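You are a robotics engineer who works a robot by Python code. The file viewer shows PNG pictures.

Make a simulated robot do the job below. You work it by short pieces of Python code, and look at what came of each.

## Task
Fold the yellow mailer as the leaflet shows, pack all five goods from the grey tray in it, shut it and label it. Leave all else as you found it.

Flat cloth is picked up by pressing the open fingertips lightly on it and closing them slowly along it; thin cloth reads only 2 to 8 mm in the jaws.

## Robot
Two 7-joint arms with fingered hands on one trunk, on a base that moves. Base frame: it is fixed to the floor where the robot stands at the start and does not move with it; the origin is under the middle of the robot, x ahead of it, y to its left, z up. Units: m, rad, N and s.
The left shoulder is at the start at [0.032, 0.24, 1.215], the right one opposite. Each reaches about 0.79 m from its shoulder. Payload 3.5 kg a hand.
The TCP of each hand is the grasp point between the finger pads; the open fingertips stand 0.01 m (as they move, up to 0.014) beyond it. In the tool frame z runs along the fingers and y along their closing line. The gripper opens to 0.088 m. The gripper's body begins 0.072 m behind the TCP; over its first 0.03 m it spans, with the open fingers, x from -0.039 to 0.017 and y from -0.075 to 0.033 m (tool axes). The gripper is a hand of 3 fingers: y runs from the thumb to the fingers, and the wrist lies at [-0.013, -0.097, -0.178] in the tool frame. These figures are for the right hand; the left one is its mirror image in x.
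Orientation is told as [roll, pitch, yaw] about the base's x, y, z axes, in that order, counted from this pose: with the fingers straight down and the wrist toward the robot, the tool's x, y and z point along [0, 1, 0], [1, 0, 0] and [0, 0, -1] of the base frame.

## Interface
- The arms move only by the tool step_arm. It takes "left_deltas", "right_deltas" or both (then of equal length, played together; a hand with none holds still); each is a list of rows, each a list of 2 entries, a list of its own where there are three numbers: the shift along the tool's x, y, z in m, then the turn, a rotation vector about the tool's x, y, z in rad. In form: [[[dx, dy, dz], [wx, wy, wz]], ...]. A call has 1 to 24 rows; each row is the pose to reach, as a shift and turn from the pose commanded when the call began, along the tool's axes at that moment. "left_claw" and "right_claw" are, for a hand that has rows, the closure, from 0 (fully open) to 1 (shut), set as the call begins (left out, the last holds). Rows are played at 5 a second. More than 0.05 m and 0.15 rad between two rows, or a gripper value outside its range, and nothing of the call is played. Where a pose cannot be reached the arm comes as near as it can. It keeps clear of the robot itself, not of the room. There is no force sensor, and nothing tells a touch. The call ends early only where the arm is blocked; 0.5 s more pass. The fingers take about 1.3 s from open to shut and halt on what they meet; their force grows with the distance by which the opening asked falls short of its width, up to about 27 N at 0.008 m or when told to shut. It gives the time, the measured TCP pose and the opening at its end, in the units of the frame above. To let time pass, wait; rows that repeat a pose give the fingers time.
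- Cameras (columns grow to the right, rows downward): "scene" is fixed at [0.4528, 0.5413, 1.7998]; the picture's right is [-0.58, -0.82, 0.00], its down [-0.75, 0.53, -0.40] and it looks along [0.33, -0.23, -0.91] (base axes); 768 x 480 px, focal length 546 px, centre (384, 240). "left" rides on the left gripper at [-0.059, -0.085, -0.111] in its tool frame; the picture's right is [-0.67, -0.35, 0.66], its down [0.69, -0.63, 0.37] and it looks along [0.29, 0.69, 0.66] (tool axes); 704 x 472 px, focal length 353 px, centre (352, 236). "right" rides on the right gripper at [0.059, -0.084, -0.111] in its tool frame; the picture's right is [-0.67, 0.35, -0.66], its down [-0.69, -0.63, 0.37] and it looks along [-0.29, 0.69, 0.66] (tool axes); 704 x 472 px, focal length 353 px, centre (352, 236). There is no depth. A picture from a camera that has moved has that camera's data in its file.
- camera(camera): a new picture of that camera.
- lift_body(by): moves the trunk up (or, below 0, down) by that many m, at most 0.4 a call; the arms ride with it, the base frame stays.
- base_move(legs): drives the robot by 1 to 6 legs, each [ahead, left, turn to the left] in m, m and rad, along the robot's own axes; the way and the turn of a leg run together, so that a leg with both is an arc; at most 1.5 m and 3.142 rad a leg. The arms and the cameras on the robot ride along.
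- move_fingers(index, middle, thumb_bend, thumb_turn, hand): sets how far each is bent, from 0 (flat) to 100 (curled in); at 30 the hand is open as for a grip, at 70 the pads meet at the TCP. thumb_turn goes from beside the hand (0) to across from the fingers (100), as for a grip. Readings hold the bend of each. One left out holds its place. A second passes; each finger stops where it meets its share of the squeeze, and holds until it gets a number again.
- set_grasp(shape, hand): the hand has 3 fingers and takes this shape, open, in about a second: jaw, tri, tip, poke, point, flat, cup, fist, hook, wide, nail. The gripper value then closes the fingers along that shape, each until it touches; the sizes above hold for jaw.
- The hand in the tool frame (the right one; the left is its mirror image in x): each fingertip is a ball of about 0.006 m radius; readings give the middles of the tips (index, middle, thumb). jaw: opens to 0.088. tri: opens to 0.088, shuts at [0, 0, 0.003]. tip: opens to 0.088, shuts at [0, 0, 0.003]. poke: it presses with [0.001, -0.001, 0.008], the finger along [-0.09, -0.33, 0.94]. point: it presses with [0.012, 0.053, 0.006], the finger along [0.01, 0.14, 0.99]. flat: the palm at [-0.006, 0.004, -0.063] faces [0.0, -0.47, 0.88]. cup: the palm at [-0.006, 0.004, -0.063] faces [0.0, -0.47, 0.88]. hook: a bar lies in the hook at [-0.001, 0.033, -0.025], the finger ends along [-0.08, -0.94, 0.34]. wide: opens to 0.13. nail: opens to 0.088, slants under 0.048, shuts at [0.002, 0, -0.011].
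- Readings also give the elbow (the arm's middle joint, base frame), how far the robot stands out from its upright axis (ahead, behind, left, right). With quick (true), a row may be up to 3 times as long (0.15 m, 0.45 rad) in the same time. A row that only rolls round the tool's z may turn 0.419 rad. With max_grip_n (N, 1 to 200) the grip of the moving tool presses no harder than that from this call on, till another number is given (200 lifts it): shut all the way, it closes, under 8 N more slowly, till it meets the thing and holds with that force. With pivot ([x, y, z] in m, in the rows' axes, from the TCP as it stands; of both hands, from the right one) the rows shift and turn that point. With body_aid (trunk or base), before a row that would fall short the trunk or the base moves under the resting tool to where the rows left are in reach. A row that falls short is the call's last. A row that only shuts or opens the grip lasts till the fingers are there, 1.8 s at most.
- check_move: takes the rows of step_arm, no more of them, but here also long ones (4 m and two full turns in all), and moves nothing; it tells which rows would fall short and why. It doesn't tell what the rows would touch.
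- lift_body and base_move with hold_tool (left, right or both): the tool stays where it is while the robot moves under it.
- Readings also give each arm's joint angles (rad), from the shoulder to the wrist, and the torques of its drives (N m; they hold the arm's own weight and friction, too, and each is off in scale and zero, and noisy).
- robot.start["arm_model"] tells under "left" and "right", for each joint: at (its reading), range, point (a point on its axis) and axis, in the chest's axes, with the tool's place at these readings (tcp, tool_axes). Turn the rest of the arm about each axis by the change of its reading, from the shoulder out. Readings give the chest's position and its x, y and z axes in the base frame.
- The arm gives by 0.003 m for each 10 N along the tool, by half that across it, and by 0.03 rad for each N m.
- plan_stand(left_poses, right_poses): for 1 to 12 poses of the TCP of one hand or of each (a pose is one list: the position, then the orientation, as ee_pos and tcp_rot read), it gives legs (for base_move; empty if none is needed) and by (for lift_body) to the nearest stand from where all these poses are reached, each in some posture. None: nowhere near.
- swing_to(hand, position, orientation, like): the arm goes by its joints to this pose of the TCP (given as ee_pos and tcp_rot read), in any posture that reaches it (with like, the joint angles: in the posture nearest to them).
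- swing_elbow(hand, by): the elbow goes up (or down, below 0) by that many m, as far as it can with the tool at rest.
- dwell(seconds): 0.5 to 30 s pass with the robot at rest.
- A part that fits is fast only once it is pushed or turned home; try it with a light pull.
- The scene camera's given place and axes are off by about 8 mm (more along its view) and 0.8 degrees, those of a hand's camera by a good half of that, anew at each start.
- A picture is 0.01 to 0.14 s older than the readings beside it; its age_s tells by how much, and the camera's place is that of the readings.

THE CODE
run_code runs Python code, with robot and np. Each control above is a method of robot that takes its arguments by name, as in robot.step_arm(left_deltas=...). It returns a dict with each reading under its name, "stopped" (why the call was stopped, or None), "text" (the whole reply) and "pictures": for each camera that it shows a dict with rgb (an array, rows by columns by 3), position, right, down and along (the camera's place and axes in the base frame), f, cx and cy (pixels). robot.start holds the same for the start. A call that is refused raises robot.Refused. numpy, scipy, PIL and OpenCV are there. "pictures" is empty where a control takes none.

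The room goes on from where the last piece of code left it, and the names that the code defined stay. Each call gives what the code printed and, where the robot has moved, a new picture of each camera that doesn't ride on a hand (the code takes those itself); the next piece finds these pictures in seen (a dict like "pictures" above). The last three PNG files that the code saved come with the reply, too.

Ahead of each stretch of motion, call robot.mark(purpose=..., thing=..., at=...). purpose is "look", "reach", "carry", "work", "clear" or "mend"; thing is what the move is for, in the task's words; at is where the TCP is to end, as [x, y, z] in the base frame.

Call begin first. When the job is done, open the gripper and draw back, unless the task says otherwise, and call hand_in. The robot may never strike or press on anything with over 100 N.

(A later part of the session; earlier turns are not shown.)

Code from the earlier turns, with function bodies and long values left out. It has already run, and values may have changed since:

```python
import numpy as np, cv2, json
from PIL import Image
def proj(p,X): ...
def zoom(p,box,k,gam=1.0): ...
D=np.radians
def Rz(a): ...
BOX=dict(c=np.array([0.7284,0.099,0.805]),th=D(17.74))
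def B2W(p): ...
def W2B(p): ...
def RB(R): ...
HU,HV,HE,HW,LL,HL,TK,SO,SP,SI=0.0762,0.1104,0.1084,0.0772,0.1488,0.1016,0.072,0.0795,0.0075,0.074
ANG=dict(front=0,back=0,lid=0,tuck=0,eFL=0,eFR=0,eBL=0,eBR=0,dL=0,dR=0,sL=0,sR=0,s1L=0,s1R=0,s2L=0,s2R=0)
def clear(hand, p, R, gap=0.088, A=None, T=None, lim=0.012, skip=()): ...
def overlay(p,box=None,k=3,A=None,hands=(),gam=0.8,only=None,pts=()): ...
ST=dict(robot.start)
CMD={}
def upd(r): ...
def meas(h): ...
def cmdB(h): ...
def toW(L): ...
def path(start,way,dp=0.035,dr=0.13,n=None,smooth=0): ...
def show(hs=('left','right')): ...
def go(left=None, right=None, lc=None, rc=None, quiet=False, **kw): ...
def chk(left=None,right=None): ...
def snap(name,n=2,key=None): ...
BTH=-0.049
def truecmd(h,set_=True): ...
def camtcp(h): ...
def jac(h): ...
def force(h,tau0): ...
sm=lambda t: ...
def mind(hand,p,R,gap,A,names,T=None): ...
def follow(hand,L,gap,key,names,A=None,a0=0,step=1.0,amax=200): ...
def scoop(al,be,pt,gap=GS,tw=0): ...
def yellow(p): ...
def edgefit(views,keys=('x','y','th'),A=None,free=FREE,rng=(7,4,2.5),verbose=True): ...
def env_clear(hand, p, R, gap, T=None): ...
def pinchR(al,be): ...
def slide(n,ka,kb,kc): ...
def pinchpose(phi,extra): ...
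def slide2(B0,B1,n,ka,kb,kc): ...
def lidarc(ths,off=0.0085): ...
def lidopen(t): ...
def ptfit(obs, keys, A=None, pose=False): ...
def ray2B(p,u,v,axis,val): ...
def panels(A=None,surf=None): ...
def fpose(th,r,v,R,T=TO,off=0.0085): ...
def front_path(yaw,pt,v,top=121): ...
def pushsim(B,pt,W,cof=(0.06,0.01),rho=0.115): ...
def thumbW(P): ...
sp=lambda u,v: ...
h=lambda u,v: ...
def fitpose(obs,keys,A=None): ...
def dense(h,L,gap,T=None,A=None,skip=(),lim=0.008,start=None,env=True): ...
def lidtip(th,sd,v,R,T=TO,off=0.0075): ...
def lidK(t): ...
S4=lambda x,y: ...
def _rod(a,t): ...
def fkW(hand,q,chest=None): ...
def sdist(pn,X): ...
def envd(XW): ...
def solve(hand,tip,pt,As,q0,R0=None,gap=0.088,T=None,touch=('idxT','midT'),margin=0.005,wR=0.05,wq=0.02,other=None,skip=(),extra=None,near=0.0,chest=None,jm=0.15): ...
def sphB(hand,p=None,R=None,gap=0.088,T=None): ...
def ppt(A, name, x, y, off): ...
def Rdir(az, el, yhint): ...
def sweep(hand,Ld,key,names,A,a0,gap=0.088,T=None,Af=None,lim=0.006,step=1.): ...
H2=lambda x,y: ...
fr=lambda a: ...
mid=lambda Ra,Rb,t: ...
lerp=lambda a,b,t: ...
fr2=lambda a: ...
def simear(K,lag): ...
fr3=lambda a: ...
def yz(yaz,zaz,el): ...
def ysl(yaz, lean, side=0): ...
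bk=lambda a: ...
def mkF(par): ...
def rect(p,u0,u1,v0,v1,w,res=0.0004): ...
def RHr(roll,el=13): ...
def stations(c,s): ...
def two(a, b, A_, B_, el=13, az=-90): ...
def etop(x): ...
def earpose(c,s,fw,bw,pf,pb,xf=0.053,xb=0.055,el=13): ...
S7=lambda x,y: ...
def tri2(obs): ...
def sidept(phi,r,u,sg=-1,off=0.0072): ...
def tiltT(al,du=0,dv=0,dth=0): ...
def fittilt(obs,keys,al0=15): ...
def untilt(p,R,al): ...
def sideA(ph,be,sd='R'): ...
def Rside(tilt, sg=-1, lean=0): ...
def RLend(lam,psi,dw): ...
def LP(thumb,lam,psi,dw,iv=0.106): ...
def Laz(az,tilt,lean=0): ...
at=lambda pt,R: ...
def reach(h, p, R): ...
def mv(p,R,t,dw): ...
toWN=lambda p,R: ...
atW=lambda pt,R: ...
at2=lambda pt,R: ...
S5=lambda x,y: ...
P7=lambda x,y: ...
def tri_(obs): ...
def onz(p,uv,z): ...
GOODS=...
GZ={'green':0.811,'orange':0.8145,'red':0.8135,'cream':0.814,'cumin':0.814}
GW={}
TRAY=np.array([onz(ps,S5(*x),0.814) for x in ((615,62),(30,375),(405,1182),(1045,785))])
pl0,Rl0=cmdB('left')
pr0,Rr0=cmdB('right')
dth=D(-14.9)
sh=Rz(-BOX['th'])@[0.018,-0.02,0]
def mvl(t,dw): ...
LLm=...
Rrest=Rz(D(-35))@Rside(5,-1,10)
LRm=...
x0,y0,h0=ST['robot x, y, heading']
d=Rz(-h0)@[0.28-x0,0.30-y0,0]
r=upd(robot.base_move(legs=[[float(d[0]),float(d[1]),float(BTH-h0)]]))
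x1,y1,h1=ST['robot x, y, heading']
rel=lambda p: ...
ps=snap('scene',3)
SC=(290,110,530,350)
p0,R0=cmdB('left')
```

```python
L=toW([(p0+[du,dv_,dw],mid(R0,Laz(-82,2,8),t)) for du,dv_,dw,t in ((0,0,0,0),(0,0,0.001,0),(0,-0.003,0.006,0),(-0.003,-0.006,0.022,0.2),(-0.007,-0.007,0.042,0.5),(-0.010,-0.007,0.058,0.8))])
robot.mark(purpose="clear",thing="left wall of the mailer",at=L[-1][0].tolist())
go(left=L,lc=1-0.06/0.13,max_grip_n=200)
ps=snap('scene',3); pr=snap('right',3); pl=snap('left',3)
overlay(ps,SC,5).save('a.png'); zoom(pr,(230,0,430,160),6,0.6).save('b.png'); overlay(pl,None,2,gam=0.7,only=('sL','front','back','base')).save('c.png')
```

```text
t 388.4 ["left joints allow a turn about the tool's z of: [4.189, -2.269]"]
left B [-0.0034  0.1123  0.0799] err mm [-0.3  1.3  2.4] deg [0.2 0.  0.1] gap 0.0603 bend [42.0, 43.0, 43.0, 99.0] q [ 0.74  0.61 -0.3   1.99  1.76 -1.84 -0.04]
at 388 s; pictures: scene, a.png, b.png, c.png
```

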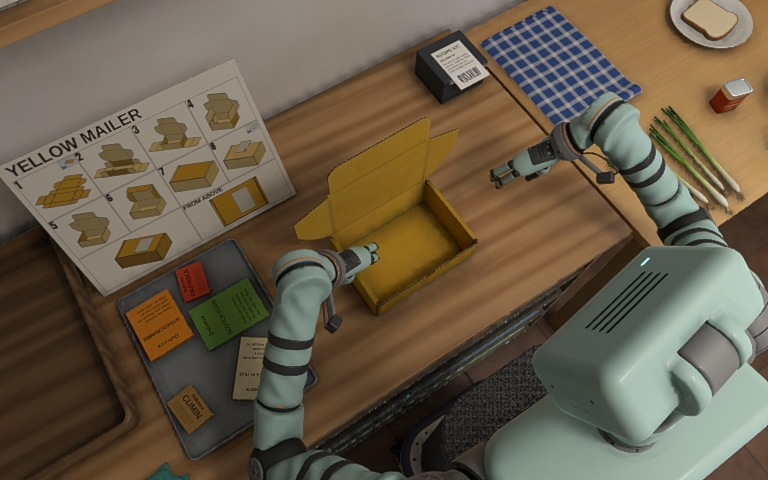

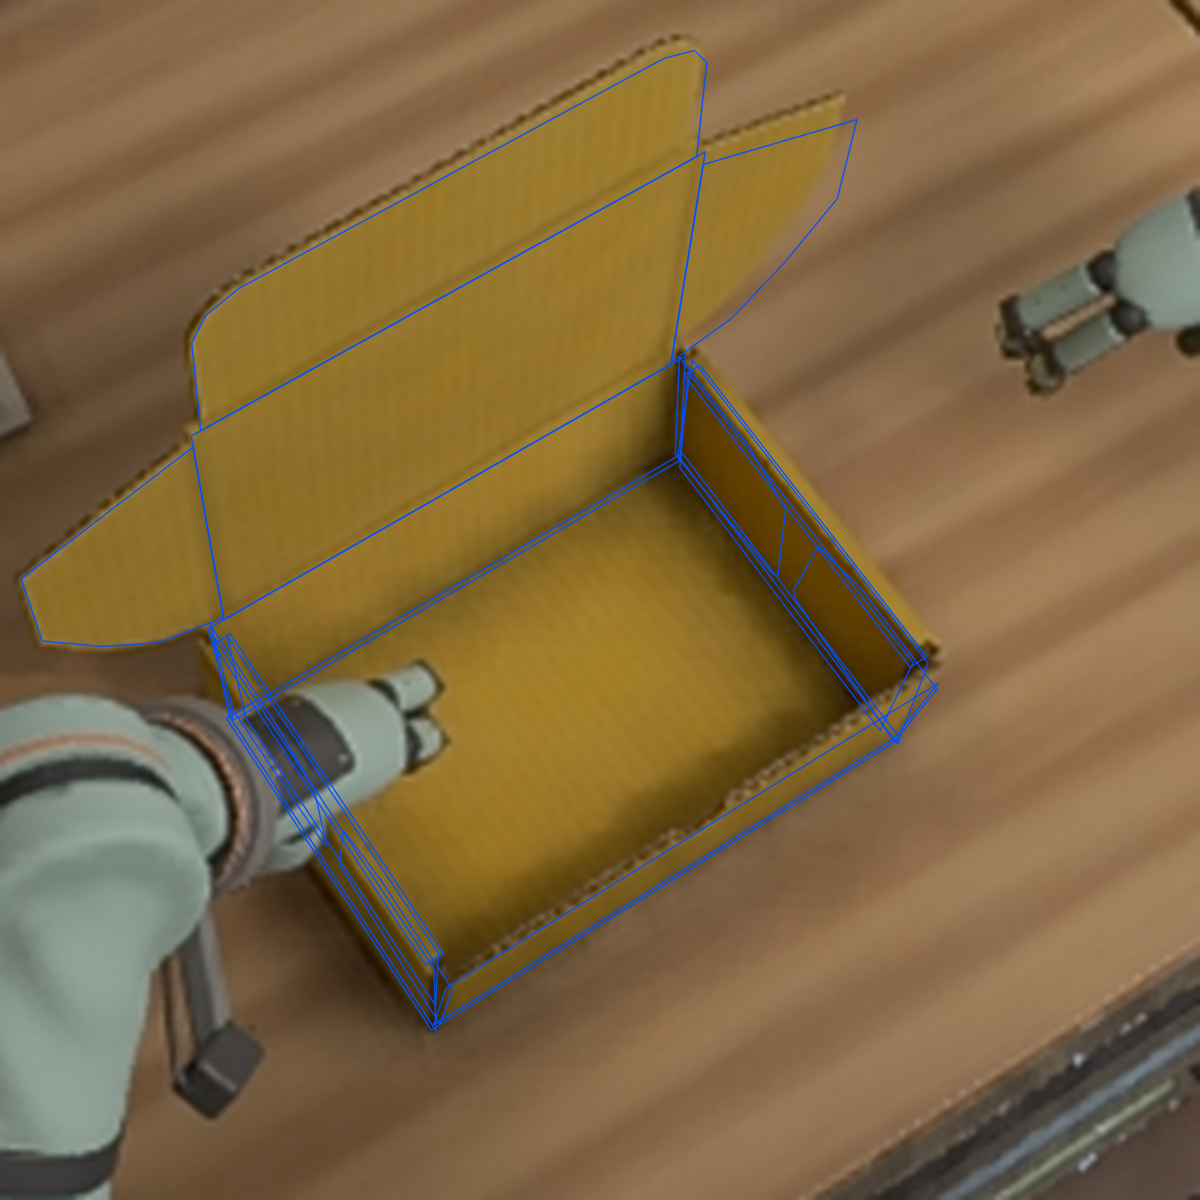

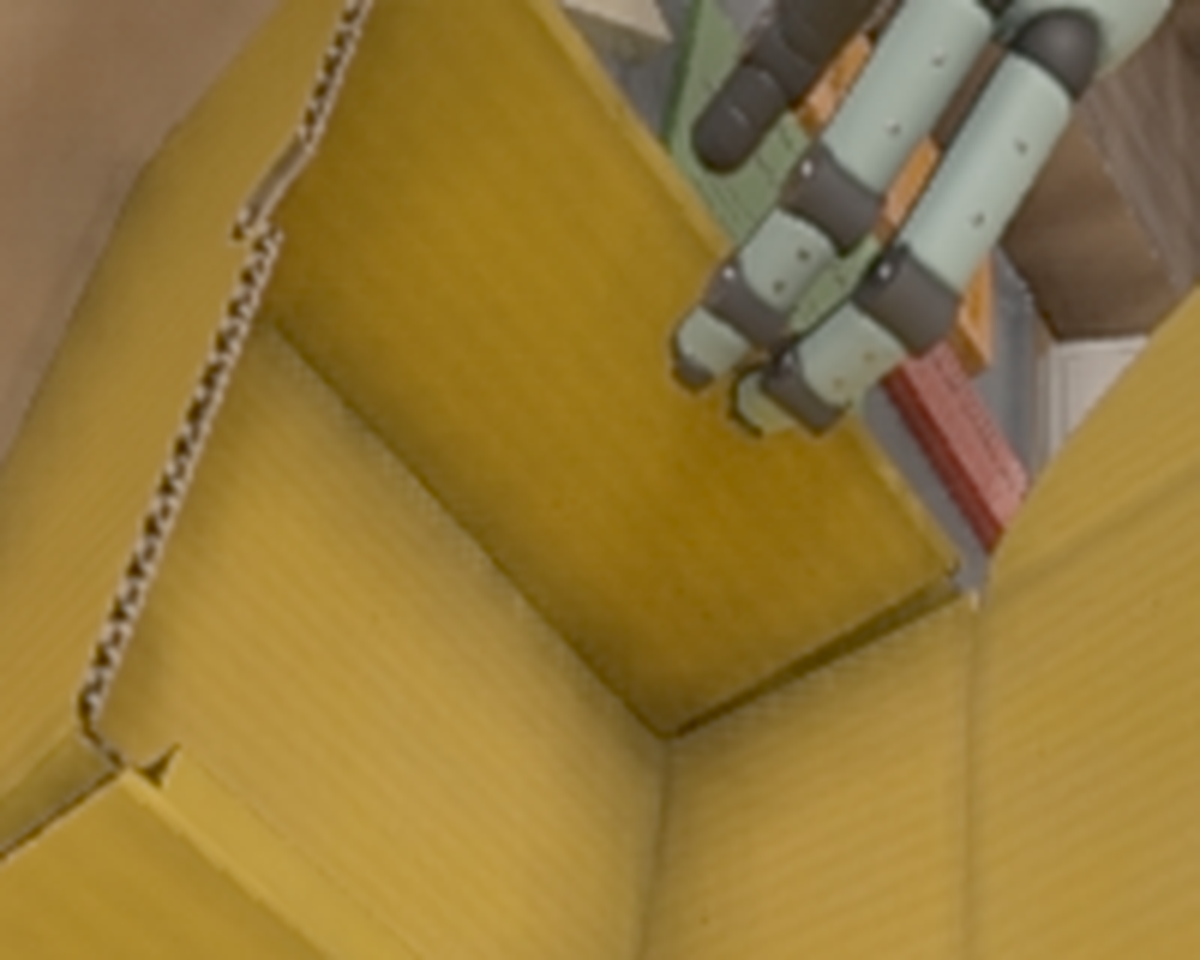

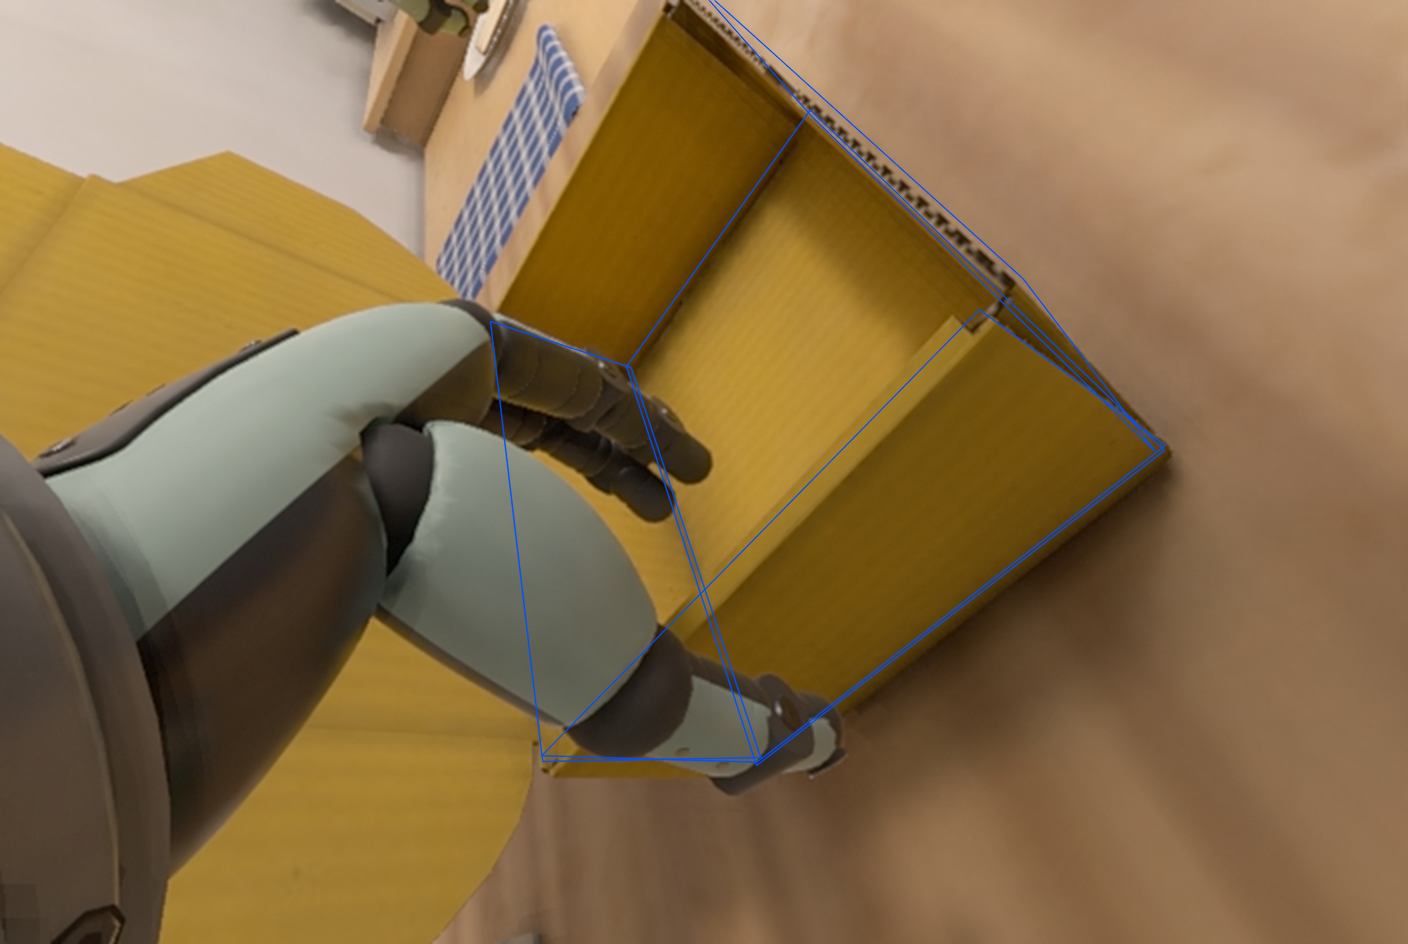

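```python
BOX['c']=BOX['c']+[0.003,-0.002,0]; ANG.update(sL=88,sR=88,s1L=92,s2L=90,s1R=92,s2R=90,front=84)
def Wl(az,tilt=0,lean=0): return Laz(az,tilt,lean)     # same convention, used in the world frame
pc,Rc=CMD['left']; Rg=Wl(-37.3); cg=GW['cream'].mean(0)
way=[(pc+[-0.004,0.015,0.022],mid(Rc,Rg,0.1)),(np.array([0.745,0.50,0.912]),mid(Rc,Rg,0.5)),(np.array([0.735,0.59,0.89]),mid(Rc,Rg,0.9)),(np.array([cg[0],cg[1],0.858]),Rg)]
L=path((pc,Rc),way,0.04,0.13,smooth=1); print(len(L),chk(left=L)[:30],[clear('left',W2B(p),Rz(-BOX['th'])@R,0.11,lim=0.008) for p,R in L[:5]])
robot.mark(purpose="reach",thing="chickpea flour",at=[cg[0],cg[1],0.808])
go(left=L,lc=0.0)
pl=snap('left',3); ps=snap('scene',3)
def drawG(p,k=2,box=(0,0,704,472),names=None,gam=0.8):
    im=np.array(zoom(p,box,k,gam))
    for nm,P in list(GW.items())+[('tray',TRAY)]:
        if names and nm not in names: continue
        if ((P-p['position'])@p['along']).min()>0.02: cv2.polylines(im,[np.int32(((proj(p,P)-box[:2])*k-.5)*16)],True,(0,0,255),1,cv2.LINE_AA,4)
    return Image.fromarray(im)
drawG(pl).save('b.png')
```

```text
8 every row is in reach
left fin [{}, {}, {}, {}, {}]
t 391.2 ["left joints allow a turn about the tool's z of: [4.538, -1.396]"]
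left B [-0.0517  0.3411  0.055 ] err mm [-1.2  0.2  0.4] deg [0.2 0.3 0.2] gap 0.1295 bend [13.0, 15.0, 0.0, 100.0] q [ 0.17  0.89  0.23  2.12  1.68 -1.71  0.32]
at 391 s; pictures: scene, b.png
```

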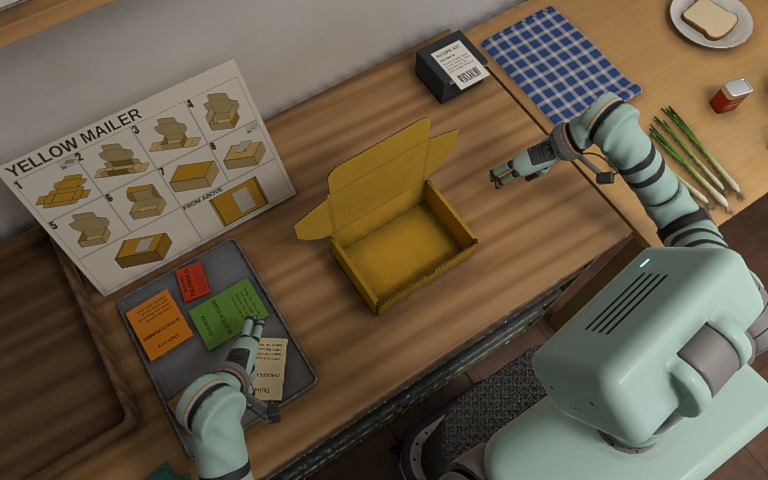

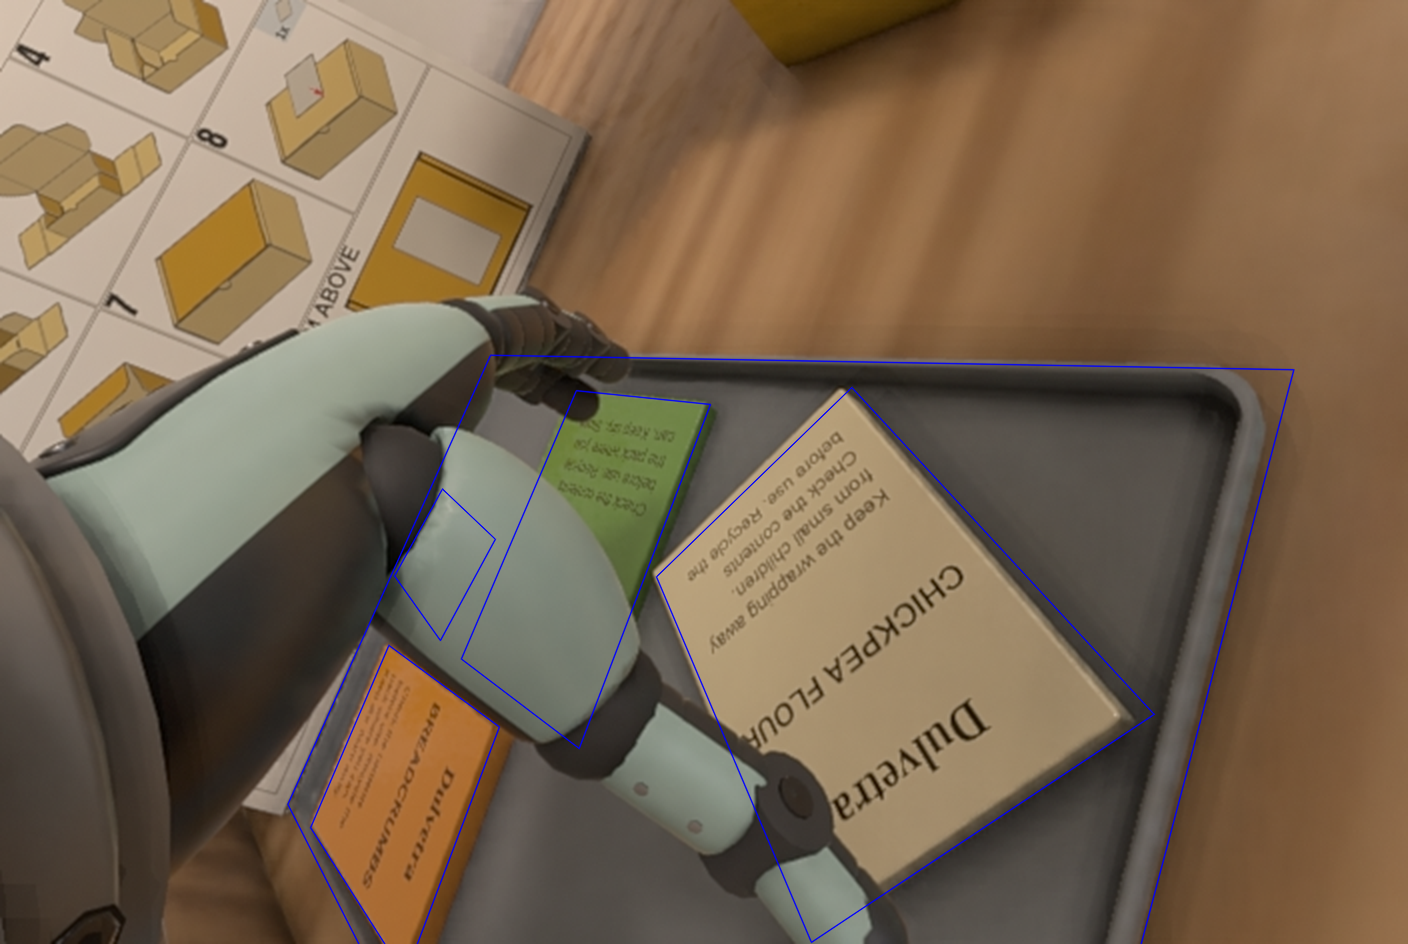

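```python
zoom(pl,(300,170,600,400),5,0.7).save('b.png')
for nm,i,b in (('cream',0,(842,389)),('cream',1,(652,572)),('cream',3,(1118,716)),('green',3,(709,403)),('orange',3,(498,727)),('orange',0,(389,648)),('orange',1,(312,827))):
    print(nm,i,*tri_([(ps,S5(*GOODS[nm][i])),(pl,H2(*b))]),np.round(onz(pl,H2(*b),GZ[nm]),4))
PLc=pl
```

```text
cream 0 [0.7508 0.5489 0.8165] [[-0.7, -0.1], [2.0, -1.2]] [0.7539 0.5485 0.814 ]
cream 1 [0.8026 0.6163 0.818 ] [[0.2, -0.1], [-0.2, 0.4]] [0.807  0.6157 0.814 ]
cream 3 [0.6665 0.6155 0.8069] [[-1.2, -1.1], [8.6, 0.9]] [0.6677 0.6164 0.814 ]
green 3 [0.8098 0.5534 0.8123] [[-0.0, 0.0], [0.0, -0.0]] [0.8113 0.5528 0.811 ]
orange 3 [0.8571 0.685  0.8153] [[-0.0, 0.0], [0.0, -0.1]] [0.8583 0.6853 0.8145]
orange 0 [0.9676 0.6852 0.8139] [[-0.2, 0.2], [0.2, -0.6]] [0.9662 0.6855 0.8145]
orange 1 [0.9703 0.7705 0.8138] [[0.1, -0.1], [-0.0, 0.2]] [0.9689 0.7697 0.8145]
at 391 s; pictures: b.png
```

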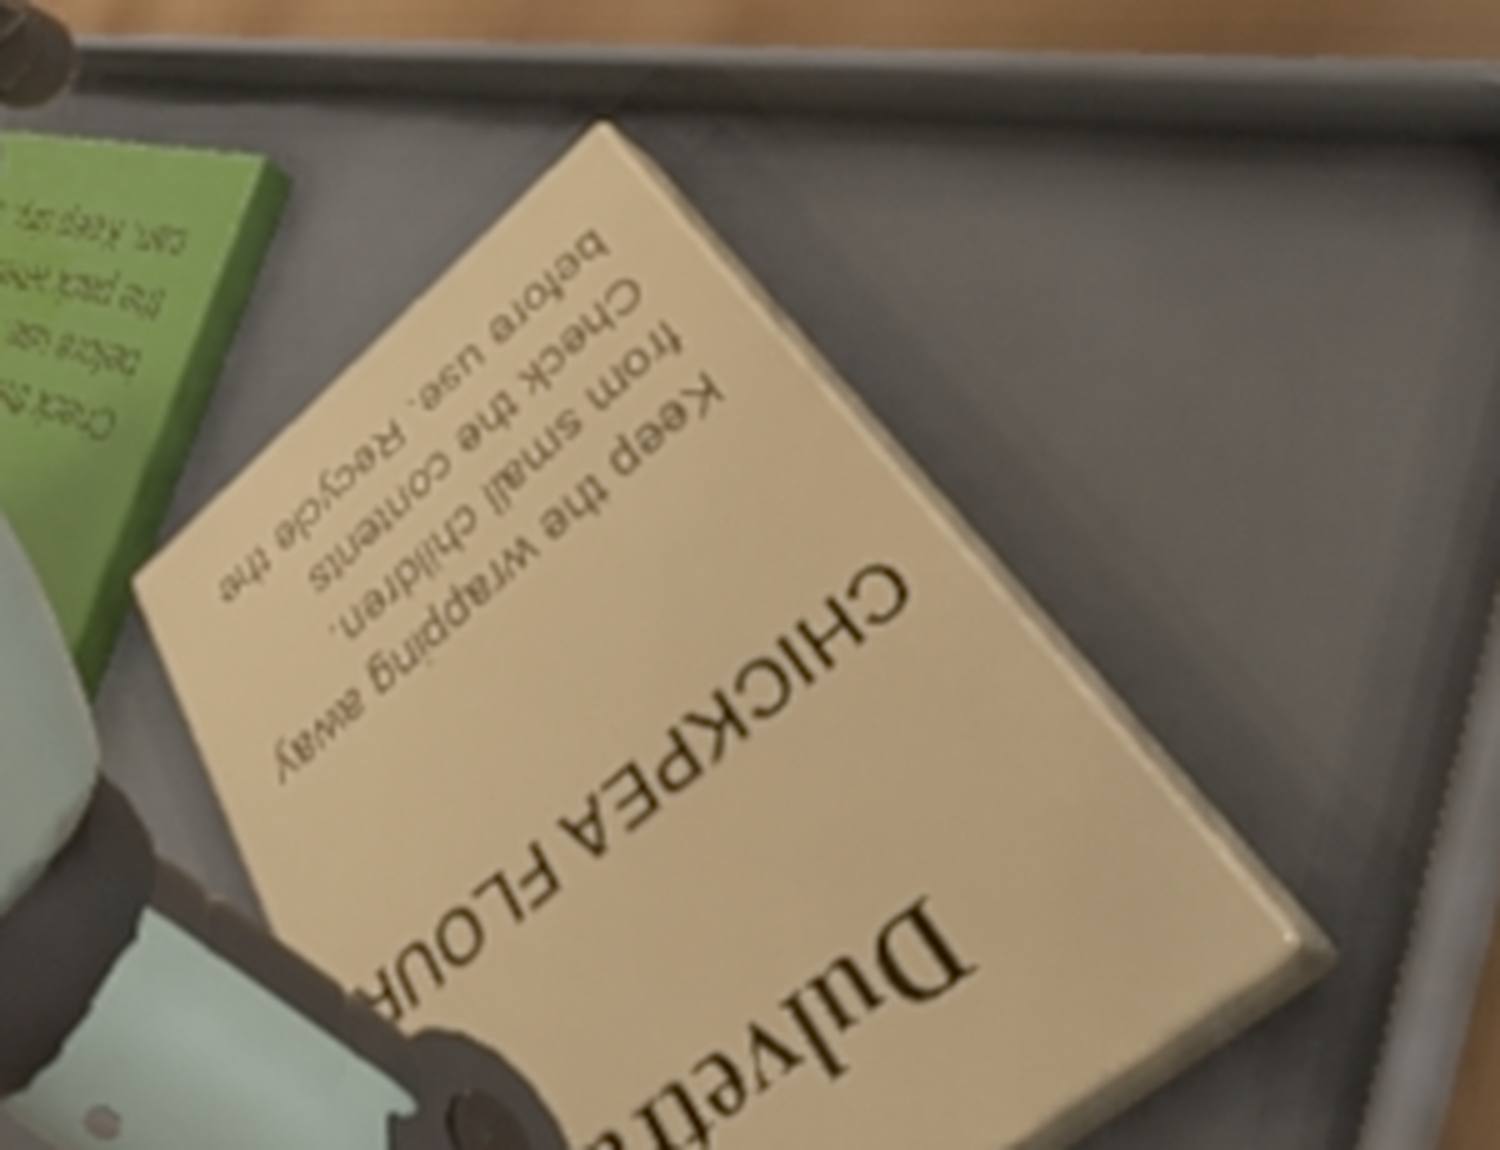

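```python
Q=np.array([onz(pl,H2(*b),0.8172) for b in ((842,389),(652,572),(1124,718))]); cg=(Q[1]+Q[2])/2; print(Q,cg,np.linalg.norm(Q[0]-Q[1]),np.linalg.norm(Q[0]-Q[2]),np.degrees(np.arctan2(*(Q[0]-Q[2])[[1,0]])))
X=onz(pl,(300+264/5,170+155/5),0.8122); print('green h',np.hypot(28,26)/5/np.linalg.norm(proj(pl,X-[0,0,0.01])-proj(pl,X))*0.01)
Rg=Wl(-37.8); pg=np.array([cg[0],cg[1],0.8085])-Rg[:,0]*0.001
L=path(CMD['left'],[(pg+[0,0,0.012],Rg),(pg,Rg)],0.02)
go(left=L)
go(left=[(pg,Rg)]*5,lc=1.0,max_grip_n=12); print(ST['left_fingertips'],np.round(meas('left')[0]+np.array(ST['left_fingertips'])@meas('left')[1].T,4))
drawG(snap('left'),names=('cream',)).save('b.png')
```

```text
[[0.7513 0.55   0.8172]
 [0.8034 0.6159 0.8172]
 [0.666  0.6166 0.8172]] [0.7347 0.6163 0.8172] 0.08396998294216282 0.10830291874998939 -37.96630448309395
green h 0.007177260261385603
t 392.3 ["left joints allow a turn about the tool's z of: [4.363, -2.618]"]
left B [-0.0512  0.3398  0.0063] err mm [-1.5 -1.   1.2] deg [0.  0.2 0.2] gap 0.1295 bend [13.0, 15.0, 0.0, 100.0] q [ 0.13  0.76  0.19  2.05  1.56 -1.65  0.17]
t 394.7 ["left joints allow a turn about the tool's z of: [4.363, -2.618]"]
left B [-0.0507  0.3405  0.0083] err mm [-1.  -0.3  3.2] deg [0.1 0.4 0.2] gap 0.1052 bend [25.0, 25.0, 0.0, 100.0] q [ 0.14  0.77  0.19  2.05  1.56 -1.65  0.18]
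[[-0.0051, 0.0576, -0.003], [0.0088, 0.0575, -0.0004], [-0.0009, -0.0611, -0.0036]] [[0.7756 0.576  0.8143]
 [0.7839 0.5871 0.8117]
 [0.6841 0.6517 0.8157]]
at 395 s; pictures: scene, b.png
```

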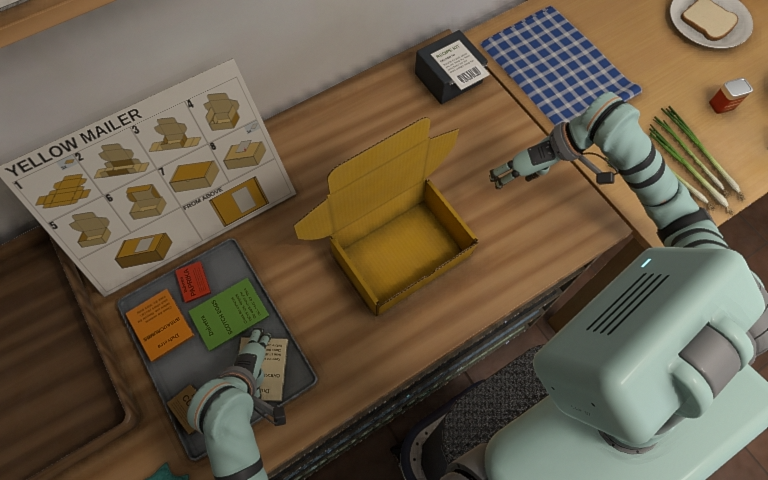

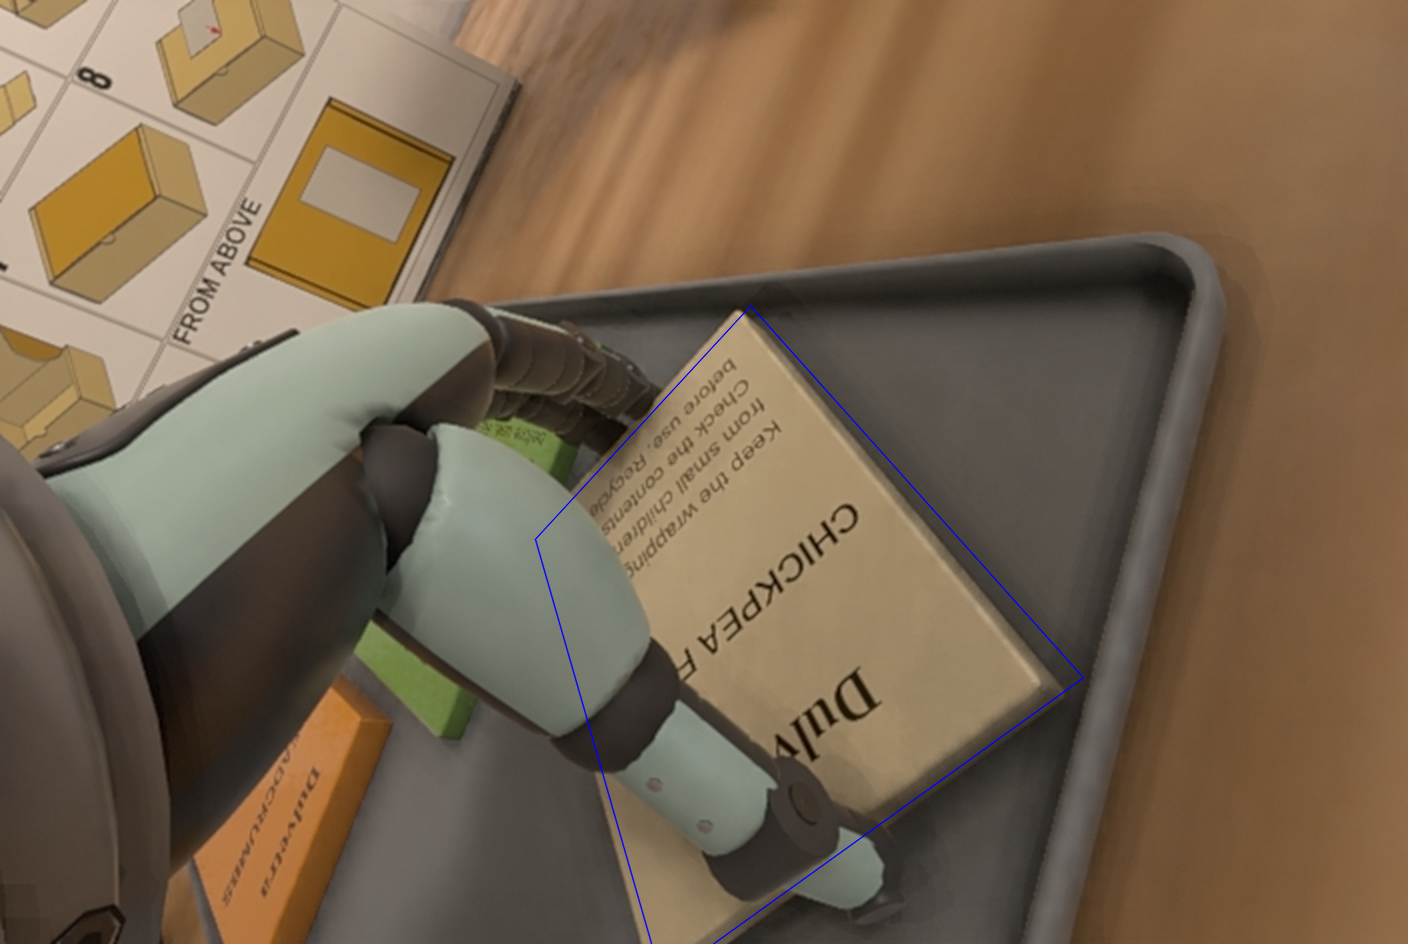

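```python
obs=[(ps,'tuck',(.067,-.09),(290+700/5,110+40/5)),(ps,'dL',(.068,.117),(290+18/5,110+577/5)),(ps,'dL',(.068,.065),(290+41/5,110+644/5)),(ps,'back',(0,-HE),(290+681/5,110+455/5)),(ps,'front',(HW,-HE),(290+940/5,110+662/5)),(ps,'front',(HW,HE),(290+444/5,110+976/5)),(ps,'sL',(0,-.077),(290+434/5,110+1026/5)),(ps,'lid',(LL,HL),(290+188/5,110+430/5)),(ps,'lid',(LL,-HL),(290+706/5,110+142/5)),(ps,'dR',(.068,.117),(290+846/5,110+94/5))]
fitpose(obs,['front','back','lid','dR']); print(BOX)
def carry(pg,Rg,pb,azb,wlook=None):
    Rb=RB(Laz(azb,0)); pt=B2W(pb); top=BOX['c'][2]+0.112
    way=[(pg+[0,0,0.02],Rg),(np.array([pg[0]*.8+pt[0]*.2-0.005,pg[1]*.8+pt[1]*.2,top-0.025]),mid(Rg,Rb,0.2)),(B2W([-0.012,0.19,0.112]),mid(Rg,Rb,0.6)),(B2W([-0.004,0.09,0.115]),mid(Rg,Rb,0.92)),(B2W([pb[0],pb[1]+0.008,0.102]),Rb),(B2W([pb[0],pb[1],0.07]),Rb),(pt+[0,0,0.012],Rb)]
    L=[(pg+[0,0,0.005],Rg)]+path((pg+[0,0,0.005],Rg),way,0.036,0.13,smooth=1)
    return L+[(pt+[0,0,0.004],Rb),(pt,Rb)]
def packclear(L,ex,ey,gap):
    xs=np.array([[a*ex/2,b*ey/2,c] for a in np.linspace(-1,1,7) for b in np.linspace(-1,1,7) for c in (0.007,-0.006)]); out=[]
    for p,R in path(L[0],L[1:],0.008,0.04):
        pb=W2B(p); Rb=Rz(-BOX['th'])@R; X=pb+xs@Rb.T
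        d=min((float(sdist(pn,X).min()),k) for k,pn in panels().items() if k!='base'); c=clear('left',pb,Rb,gap,skip=('base',),lim=0.1); e=min((v[1],k,v[0]) for k,v in c.items()) if c else (99,)
        out.append((d,e))
    return min(o[0] for o in out),min(o[1] for o in out)
L=carry(pg,Rg,np.array([0.004,0,0.006]),-90); print(len(L),packclear(L,0.085,0.109,0.108),chk(left=L)[:30])
robot.mark(purpose="carry",thing="chickpea flour",at=L[-1][0].tolist())
go(left=L[:3]); pl=snap('left'); zoom(pl,(0,0,704,472),2).save('b.png')
```

```text
{'front': 84.7, 'back': 86.8, 'lid': 3.5, 'dR': -5.1, 'du': -1.3, 'dv': 0.2, 'dth': 0.2} res [-1.8  0.2  1.2 -0.5  1.  -1.2 -0.3 -0.1 -1.4  1.8  0.1 -0.4  1.1 -0.2  0.9  0.  -0.4  0.7 -0.8  0.8]
bench frame [0.2104 0.4217 0.0018] 0.1662544697616249
{'c': array([0.7653, 0.2729, 0.8034]), 'th': np.float64(-0.046098312106502295)}
17 ((0.020712778069227014, 's2L'), (13, 'dL', 'wrist')) every row is in reach
left fin
t 395.8 ["left joints allow a turn about the tool's z of: [4.538, -1.396]"]
left B [-0.0448  0.2992  0.0598] err mm [-0.9 -1.7 -1.4] deg [ 0.3  0.2 -0.2] gap 0.1051 bend [25.0, 25.0, 0.0, 100.0] q [ 0.26  0.88  0.12  2.14  1.7  -1.74  0.32]
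at 396 s; pictures: scene, b.png
```

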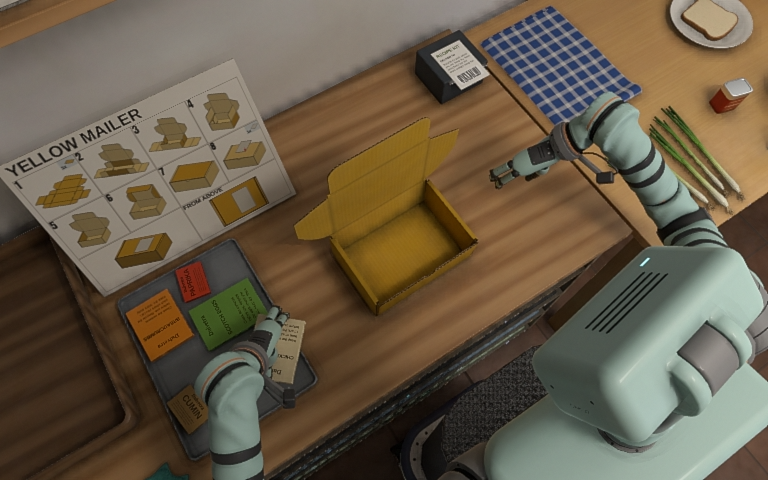

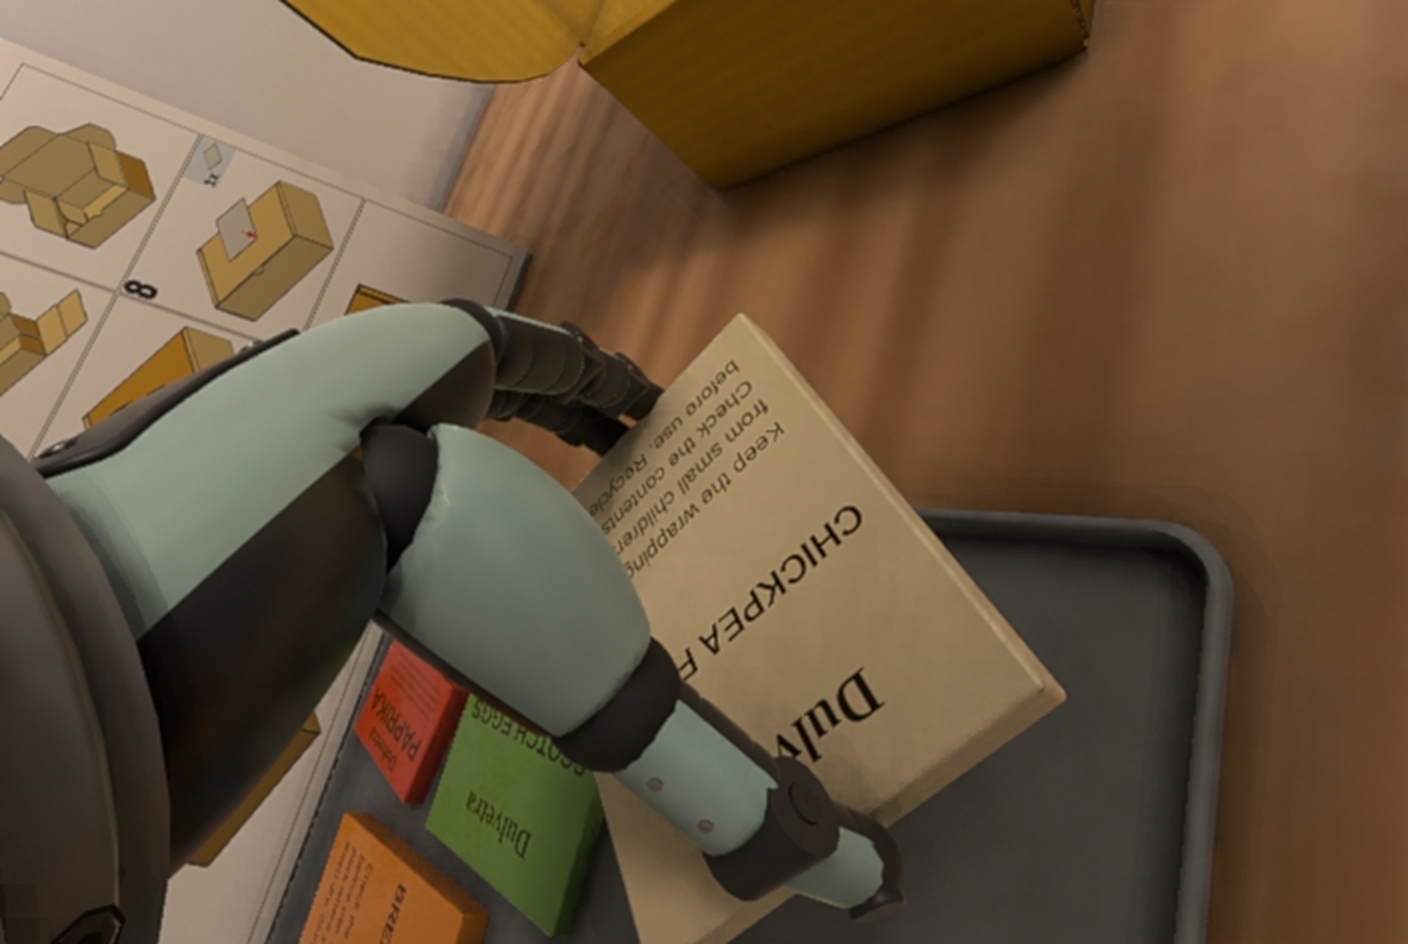

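```python
go(left=L[3:])
def leave(pt,Rb,pg,Rg,h=0.045):
    pb=W2B(pt)
    way=[(B2W([pb[0]-0.002,pb[1],0.075]),Rb),(B2W([-0.008,pb[1]+0.03,0.108]),mid(Rb,Rg,0.08)),(B2W([-0.015,0.19,0.112]),mid(Rb,Rg,0.45)),(np.array([pg[0]-0.02,pg[1]-0.05,0.89]),mid(Rb,Rg,0.9)),(pg+[0,0,h],Rg)]
    return [(pt,Rb),(pt+[0,0,0.008],Rb)]+path((pt+[0,0,0.008],Rb),way,0.04,0.135,smooth=1)
def handclear(L,gap):
    o=[]
    for p,R in path(L[0],L[1:],0.008,0.04):
        c=clear('left',W2B(p),Rz(-BOX['th'])@R,gap,skip=('base',),lim=0.1); o+= [(v[1],k,v[0]) for k,v in c.items()]
    return min(o)
pt,Rb=CMD['left']; Rg=Wl(-3.0); cg=GW['green'].mean(0); pg=np.array([cg[0],cg[1],0.8125])-Rg[:,0]*0.013
L=leave(pt,Rb,pg,Rg); hc=handclear(L,0.13); print(len(L),hc,chk(left=L)[:30])
if hc[0]>=5:
    robot.mark(purpose="reach",thing="scotch eggs",at=pg.tolist())
    go(left=L,lc=0.0)
pl=snap('left',3); drawG(pl,names=('green','red','orange')).save('b.png')
```

```text
t 398.9 ["left joints allow a turn about the tool's z of: [3.84, -1.92]"]
left B [ 0.003  -0.0011  0.0079] err mm [-1.  -1.1  1.9] deg [ 0.1  0.2 -0.1] gap 0.1047 bend [26.0, 26.0, 0.0, 100.0] q [ 0.88  0.31 -0.51  1.58  1.64 -1.78 -0.13]
16 (13, 'dL', 'wrist') every row is in reach
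left fin
t 403.6 ["left joints allow a turn about the tool's z of: [2.443, -2.443]"]
left B [0.0759 0.3333 0.0542] err mm [-0.4  2.3  0.1] deg [-0.2  0.2  0.1] gap 0.1301 bend [13.0, 15.0, 0.0, 100.0] q [ 0.56  0.83 -0.1   1.84  1.2  -1.72  0.95]
at 404 s; pictures: scene, b.png
```

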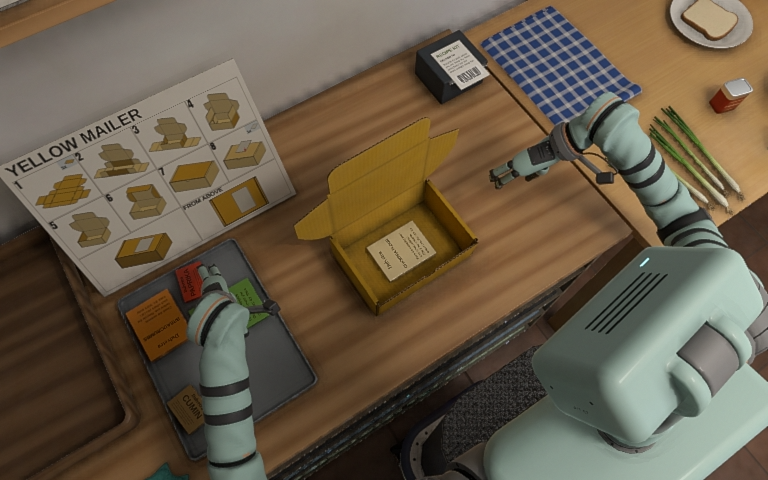

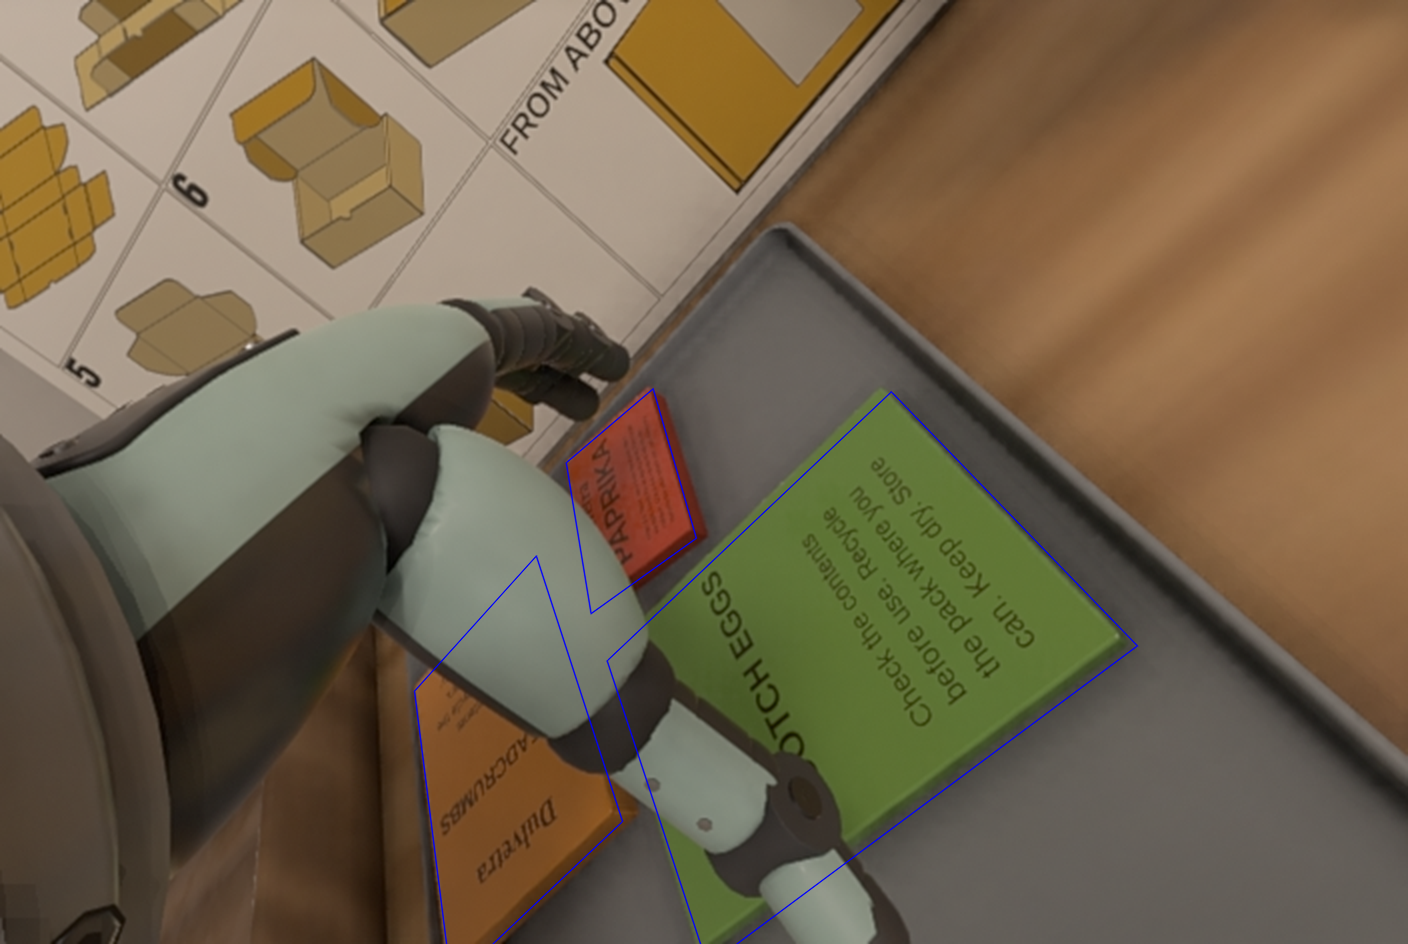

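```python
Rg=Wl(-3.0,1.2); pg=np.array([cg[0]+0.0015,cg[1],0.8125])-Wl(-3.0)[:,0]*0.014
go(left=path(CMD['left'],[(pg+[0,0,0.012],Rg),(pg,Rg)],0.02),quiet=True)
go(left=[(pg,Rg)],lc=1.0,max_grip_n=11); print(ST['left_fingertips'],np.round(meas('left')[0]+np.array(ST['left_fingertips'])@meas('left')[1].T,4))
drawG(snap('left'),names=('green',)).save('b.png')
```

```text
t 407.0 ["left joints allow a turn about the tool's z of: [4.712, -2.443]"]
left B [0.0769 0.3293 0.0107] err mm [-1.1 -0.7  1.6] deg [-0.   0.3  0.1] gap 0.0877 bend [33.0, 33.0, 37.0, 97.0] q [ 0.5   0.78 -0.13  1.8   1.06 -1.57  0.87]
[[-0.0054, 0.0457, 0.0028], [0.0089, 0.0457, 0.0026], [-0.0005, -0.0517, 0.0001]] [[0.9027 0.5906 0.812 ]
 [0.9034 0.6049 0.8122]
 [0.8056 0.6004 0.8132]]
at 407 s; pictures: scene, b.png
```

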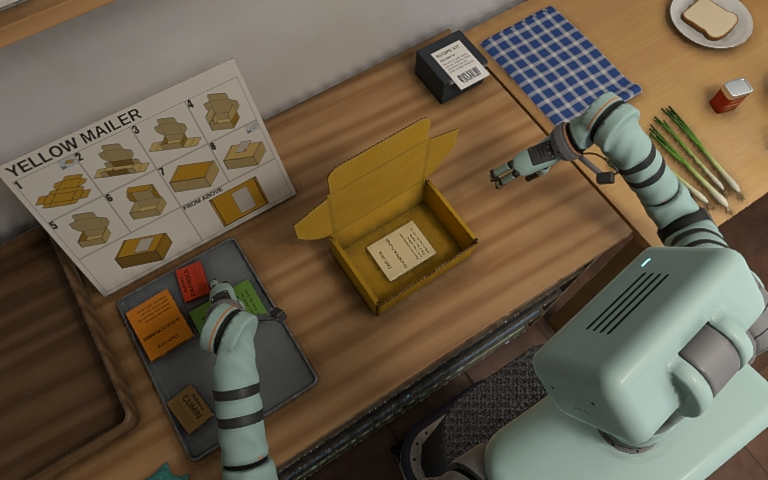

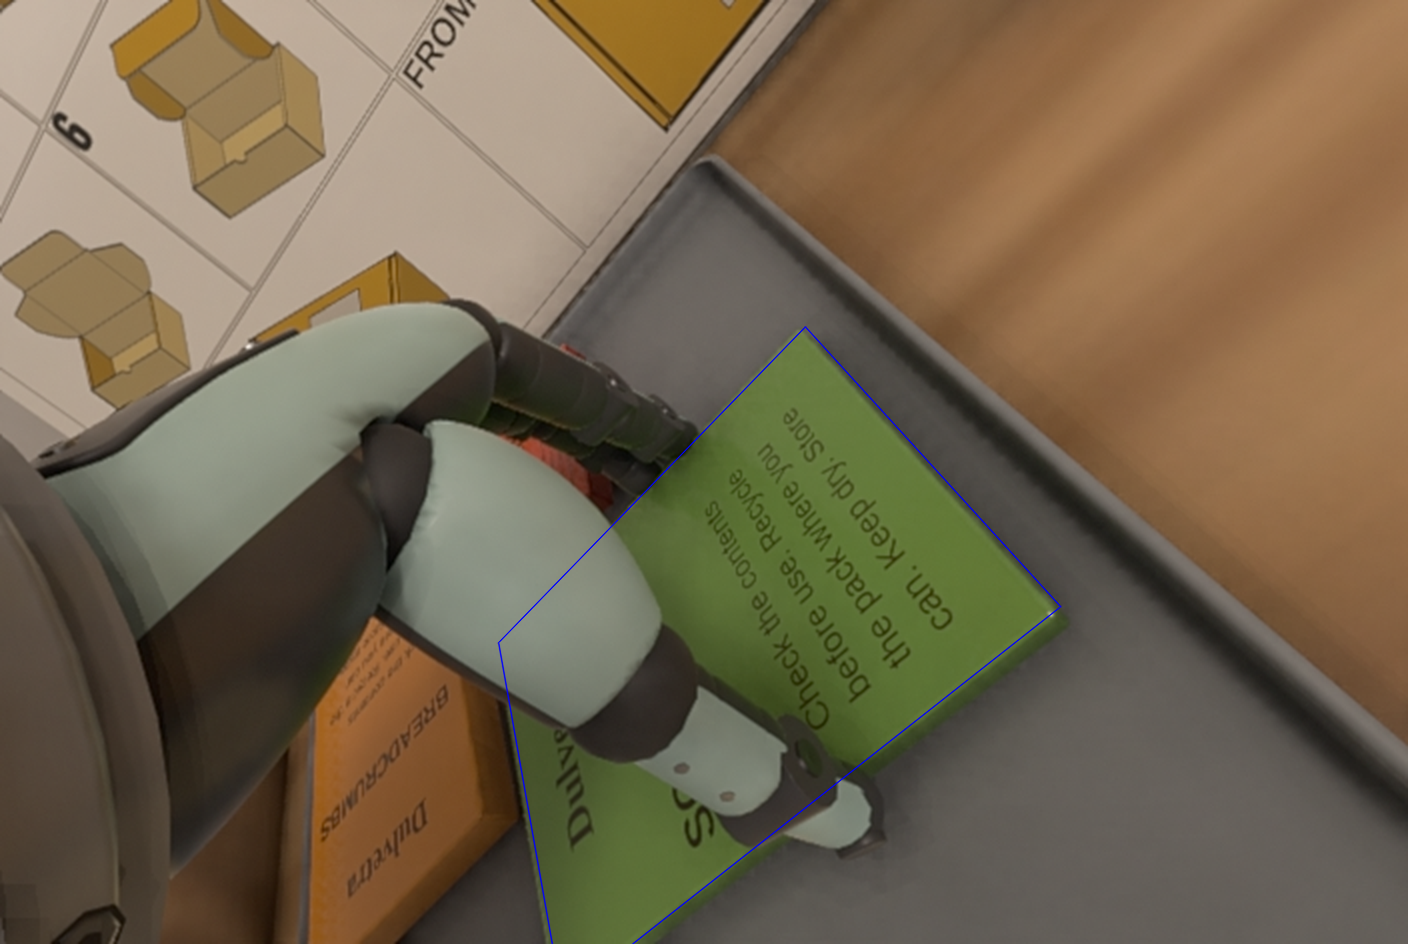

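```python
def carry(pg,Rg,pb,Rb):
    Rb=RB(Rb); pt=B2W(pb); top=BOX['c'][2]+0.112
    way=[(pg+[0,0,0.022],Rg),(np.array([pg[0]*.4+pt[0]*.6,pg[1]*.78+pt[1]*.22,top-0.022]),mid(Rg,Rb,0.25)),(B2W([-0.012,0.19,0.114]),mid(Rg,Rb,0.65)),(B2W([-0.004,0.09,0.116]),mid(Rg,Rb,0.94)),(B2W([pb[0],pb[1]+0.008,0.104]),Rb),(B2W([pb[0],pb[1],0.075]),Rb),(pt+[0,0,0.012],Rb)]
    L=[(pg+[0,0,0.005],Rg)]+path((pg+[0,0,0.005],Rg),way,0.034,0.13,smooth=1)
    return L+[(pt+[0,0,0.004],Rb),(pt,Rb)]
L=carry(pg,Rg,np.array([0.004,-0.014,0.0205]),Laz(0,1.2)); pcx=packclear(L,0.152,0.095,0.088); print(len(L),pcx,chk(left=L)[:30],handclear(L[-6:],0.104))
robot.mark(purpose="carry",thing="scotch eggs",at=L[-1][0].tolist())
go(left=L[:3],quiet=True); print(ST['left_finger_gap']); pl=snap('left'); zoom(pl,(0,0,704,472),2).save('b.png')
```

```text
17 ((0.014874509987848797, 's2R'), (16, 'back', 'idxT')) every row is in reach
left fin (8, 'back', 'idxT')
0.0612
at 410 s; pictures: scene, b.png
```

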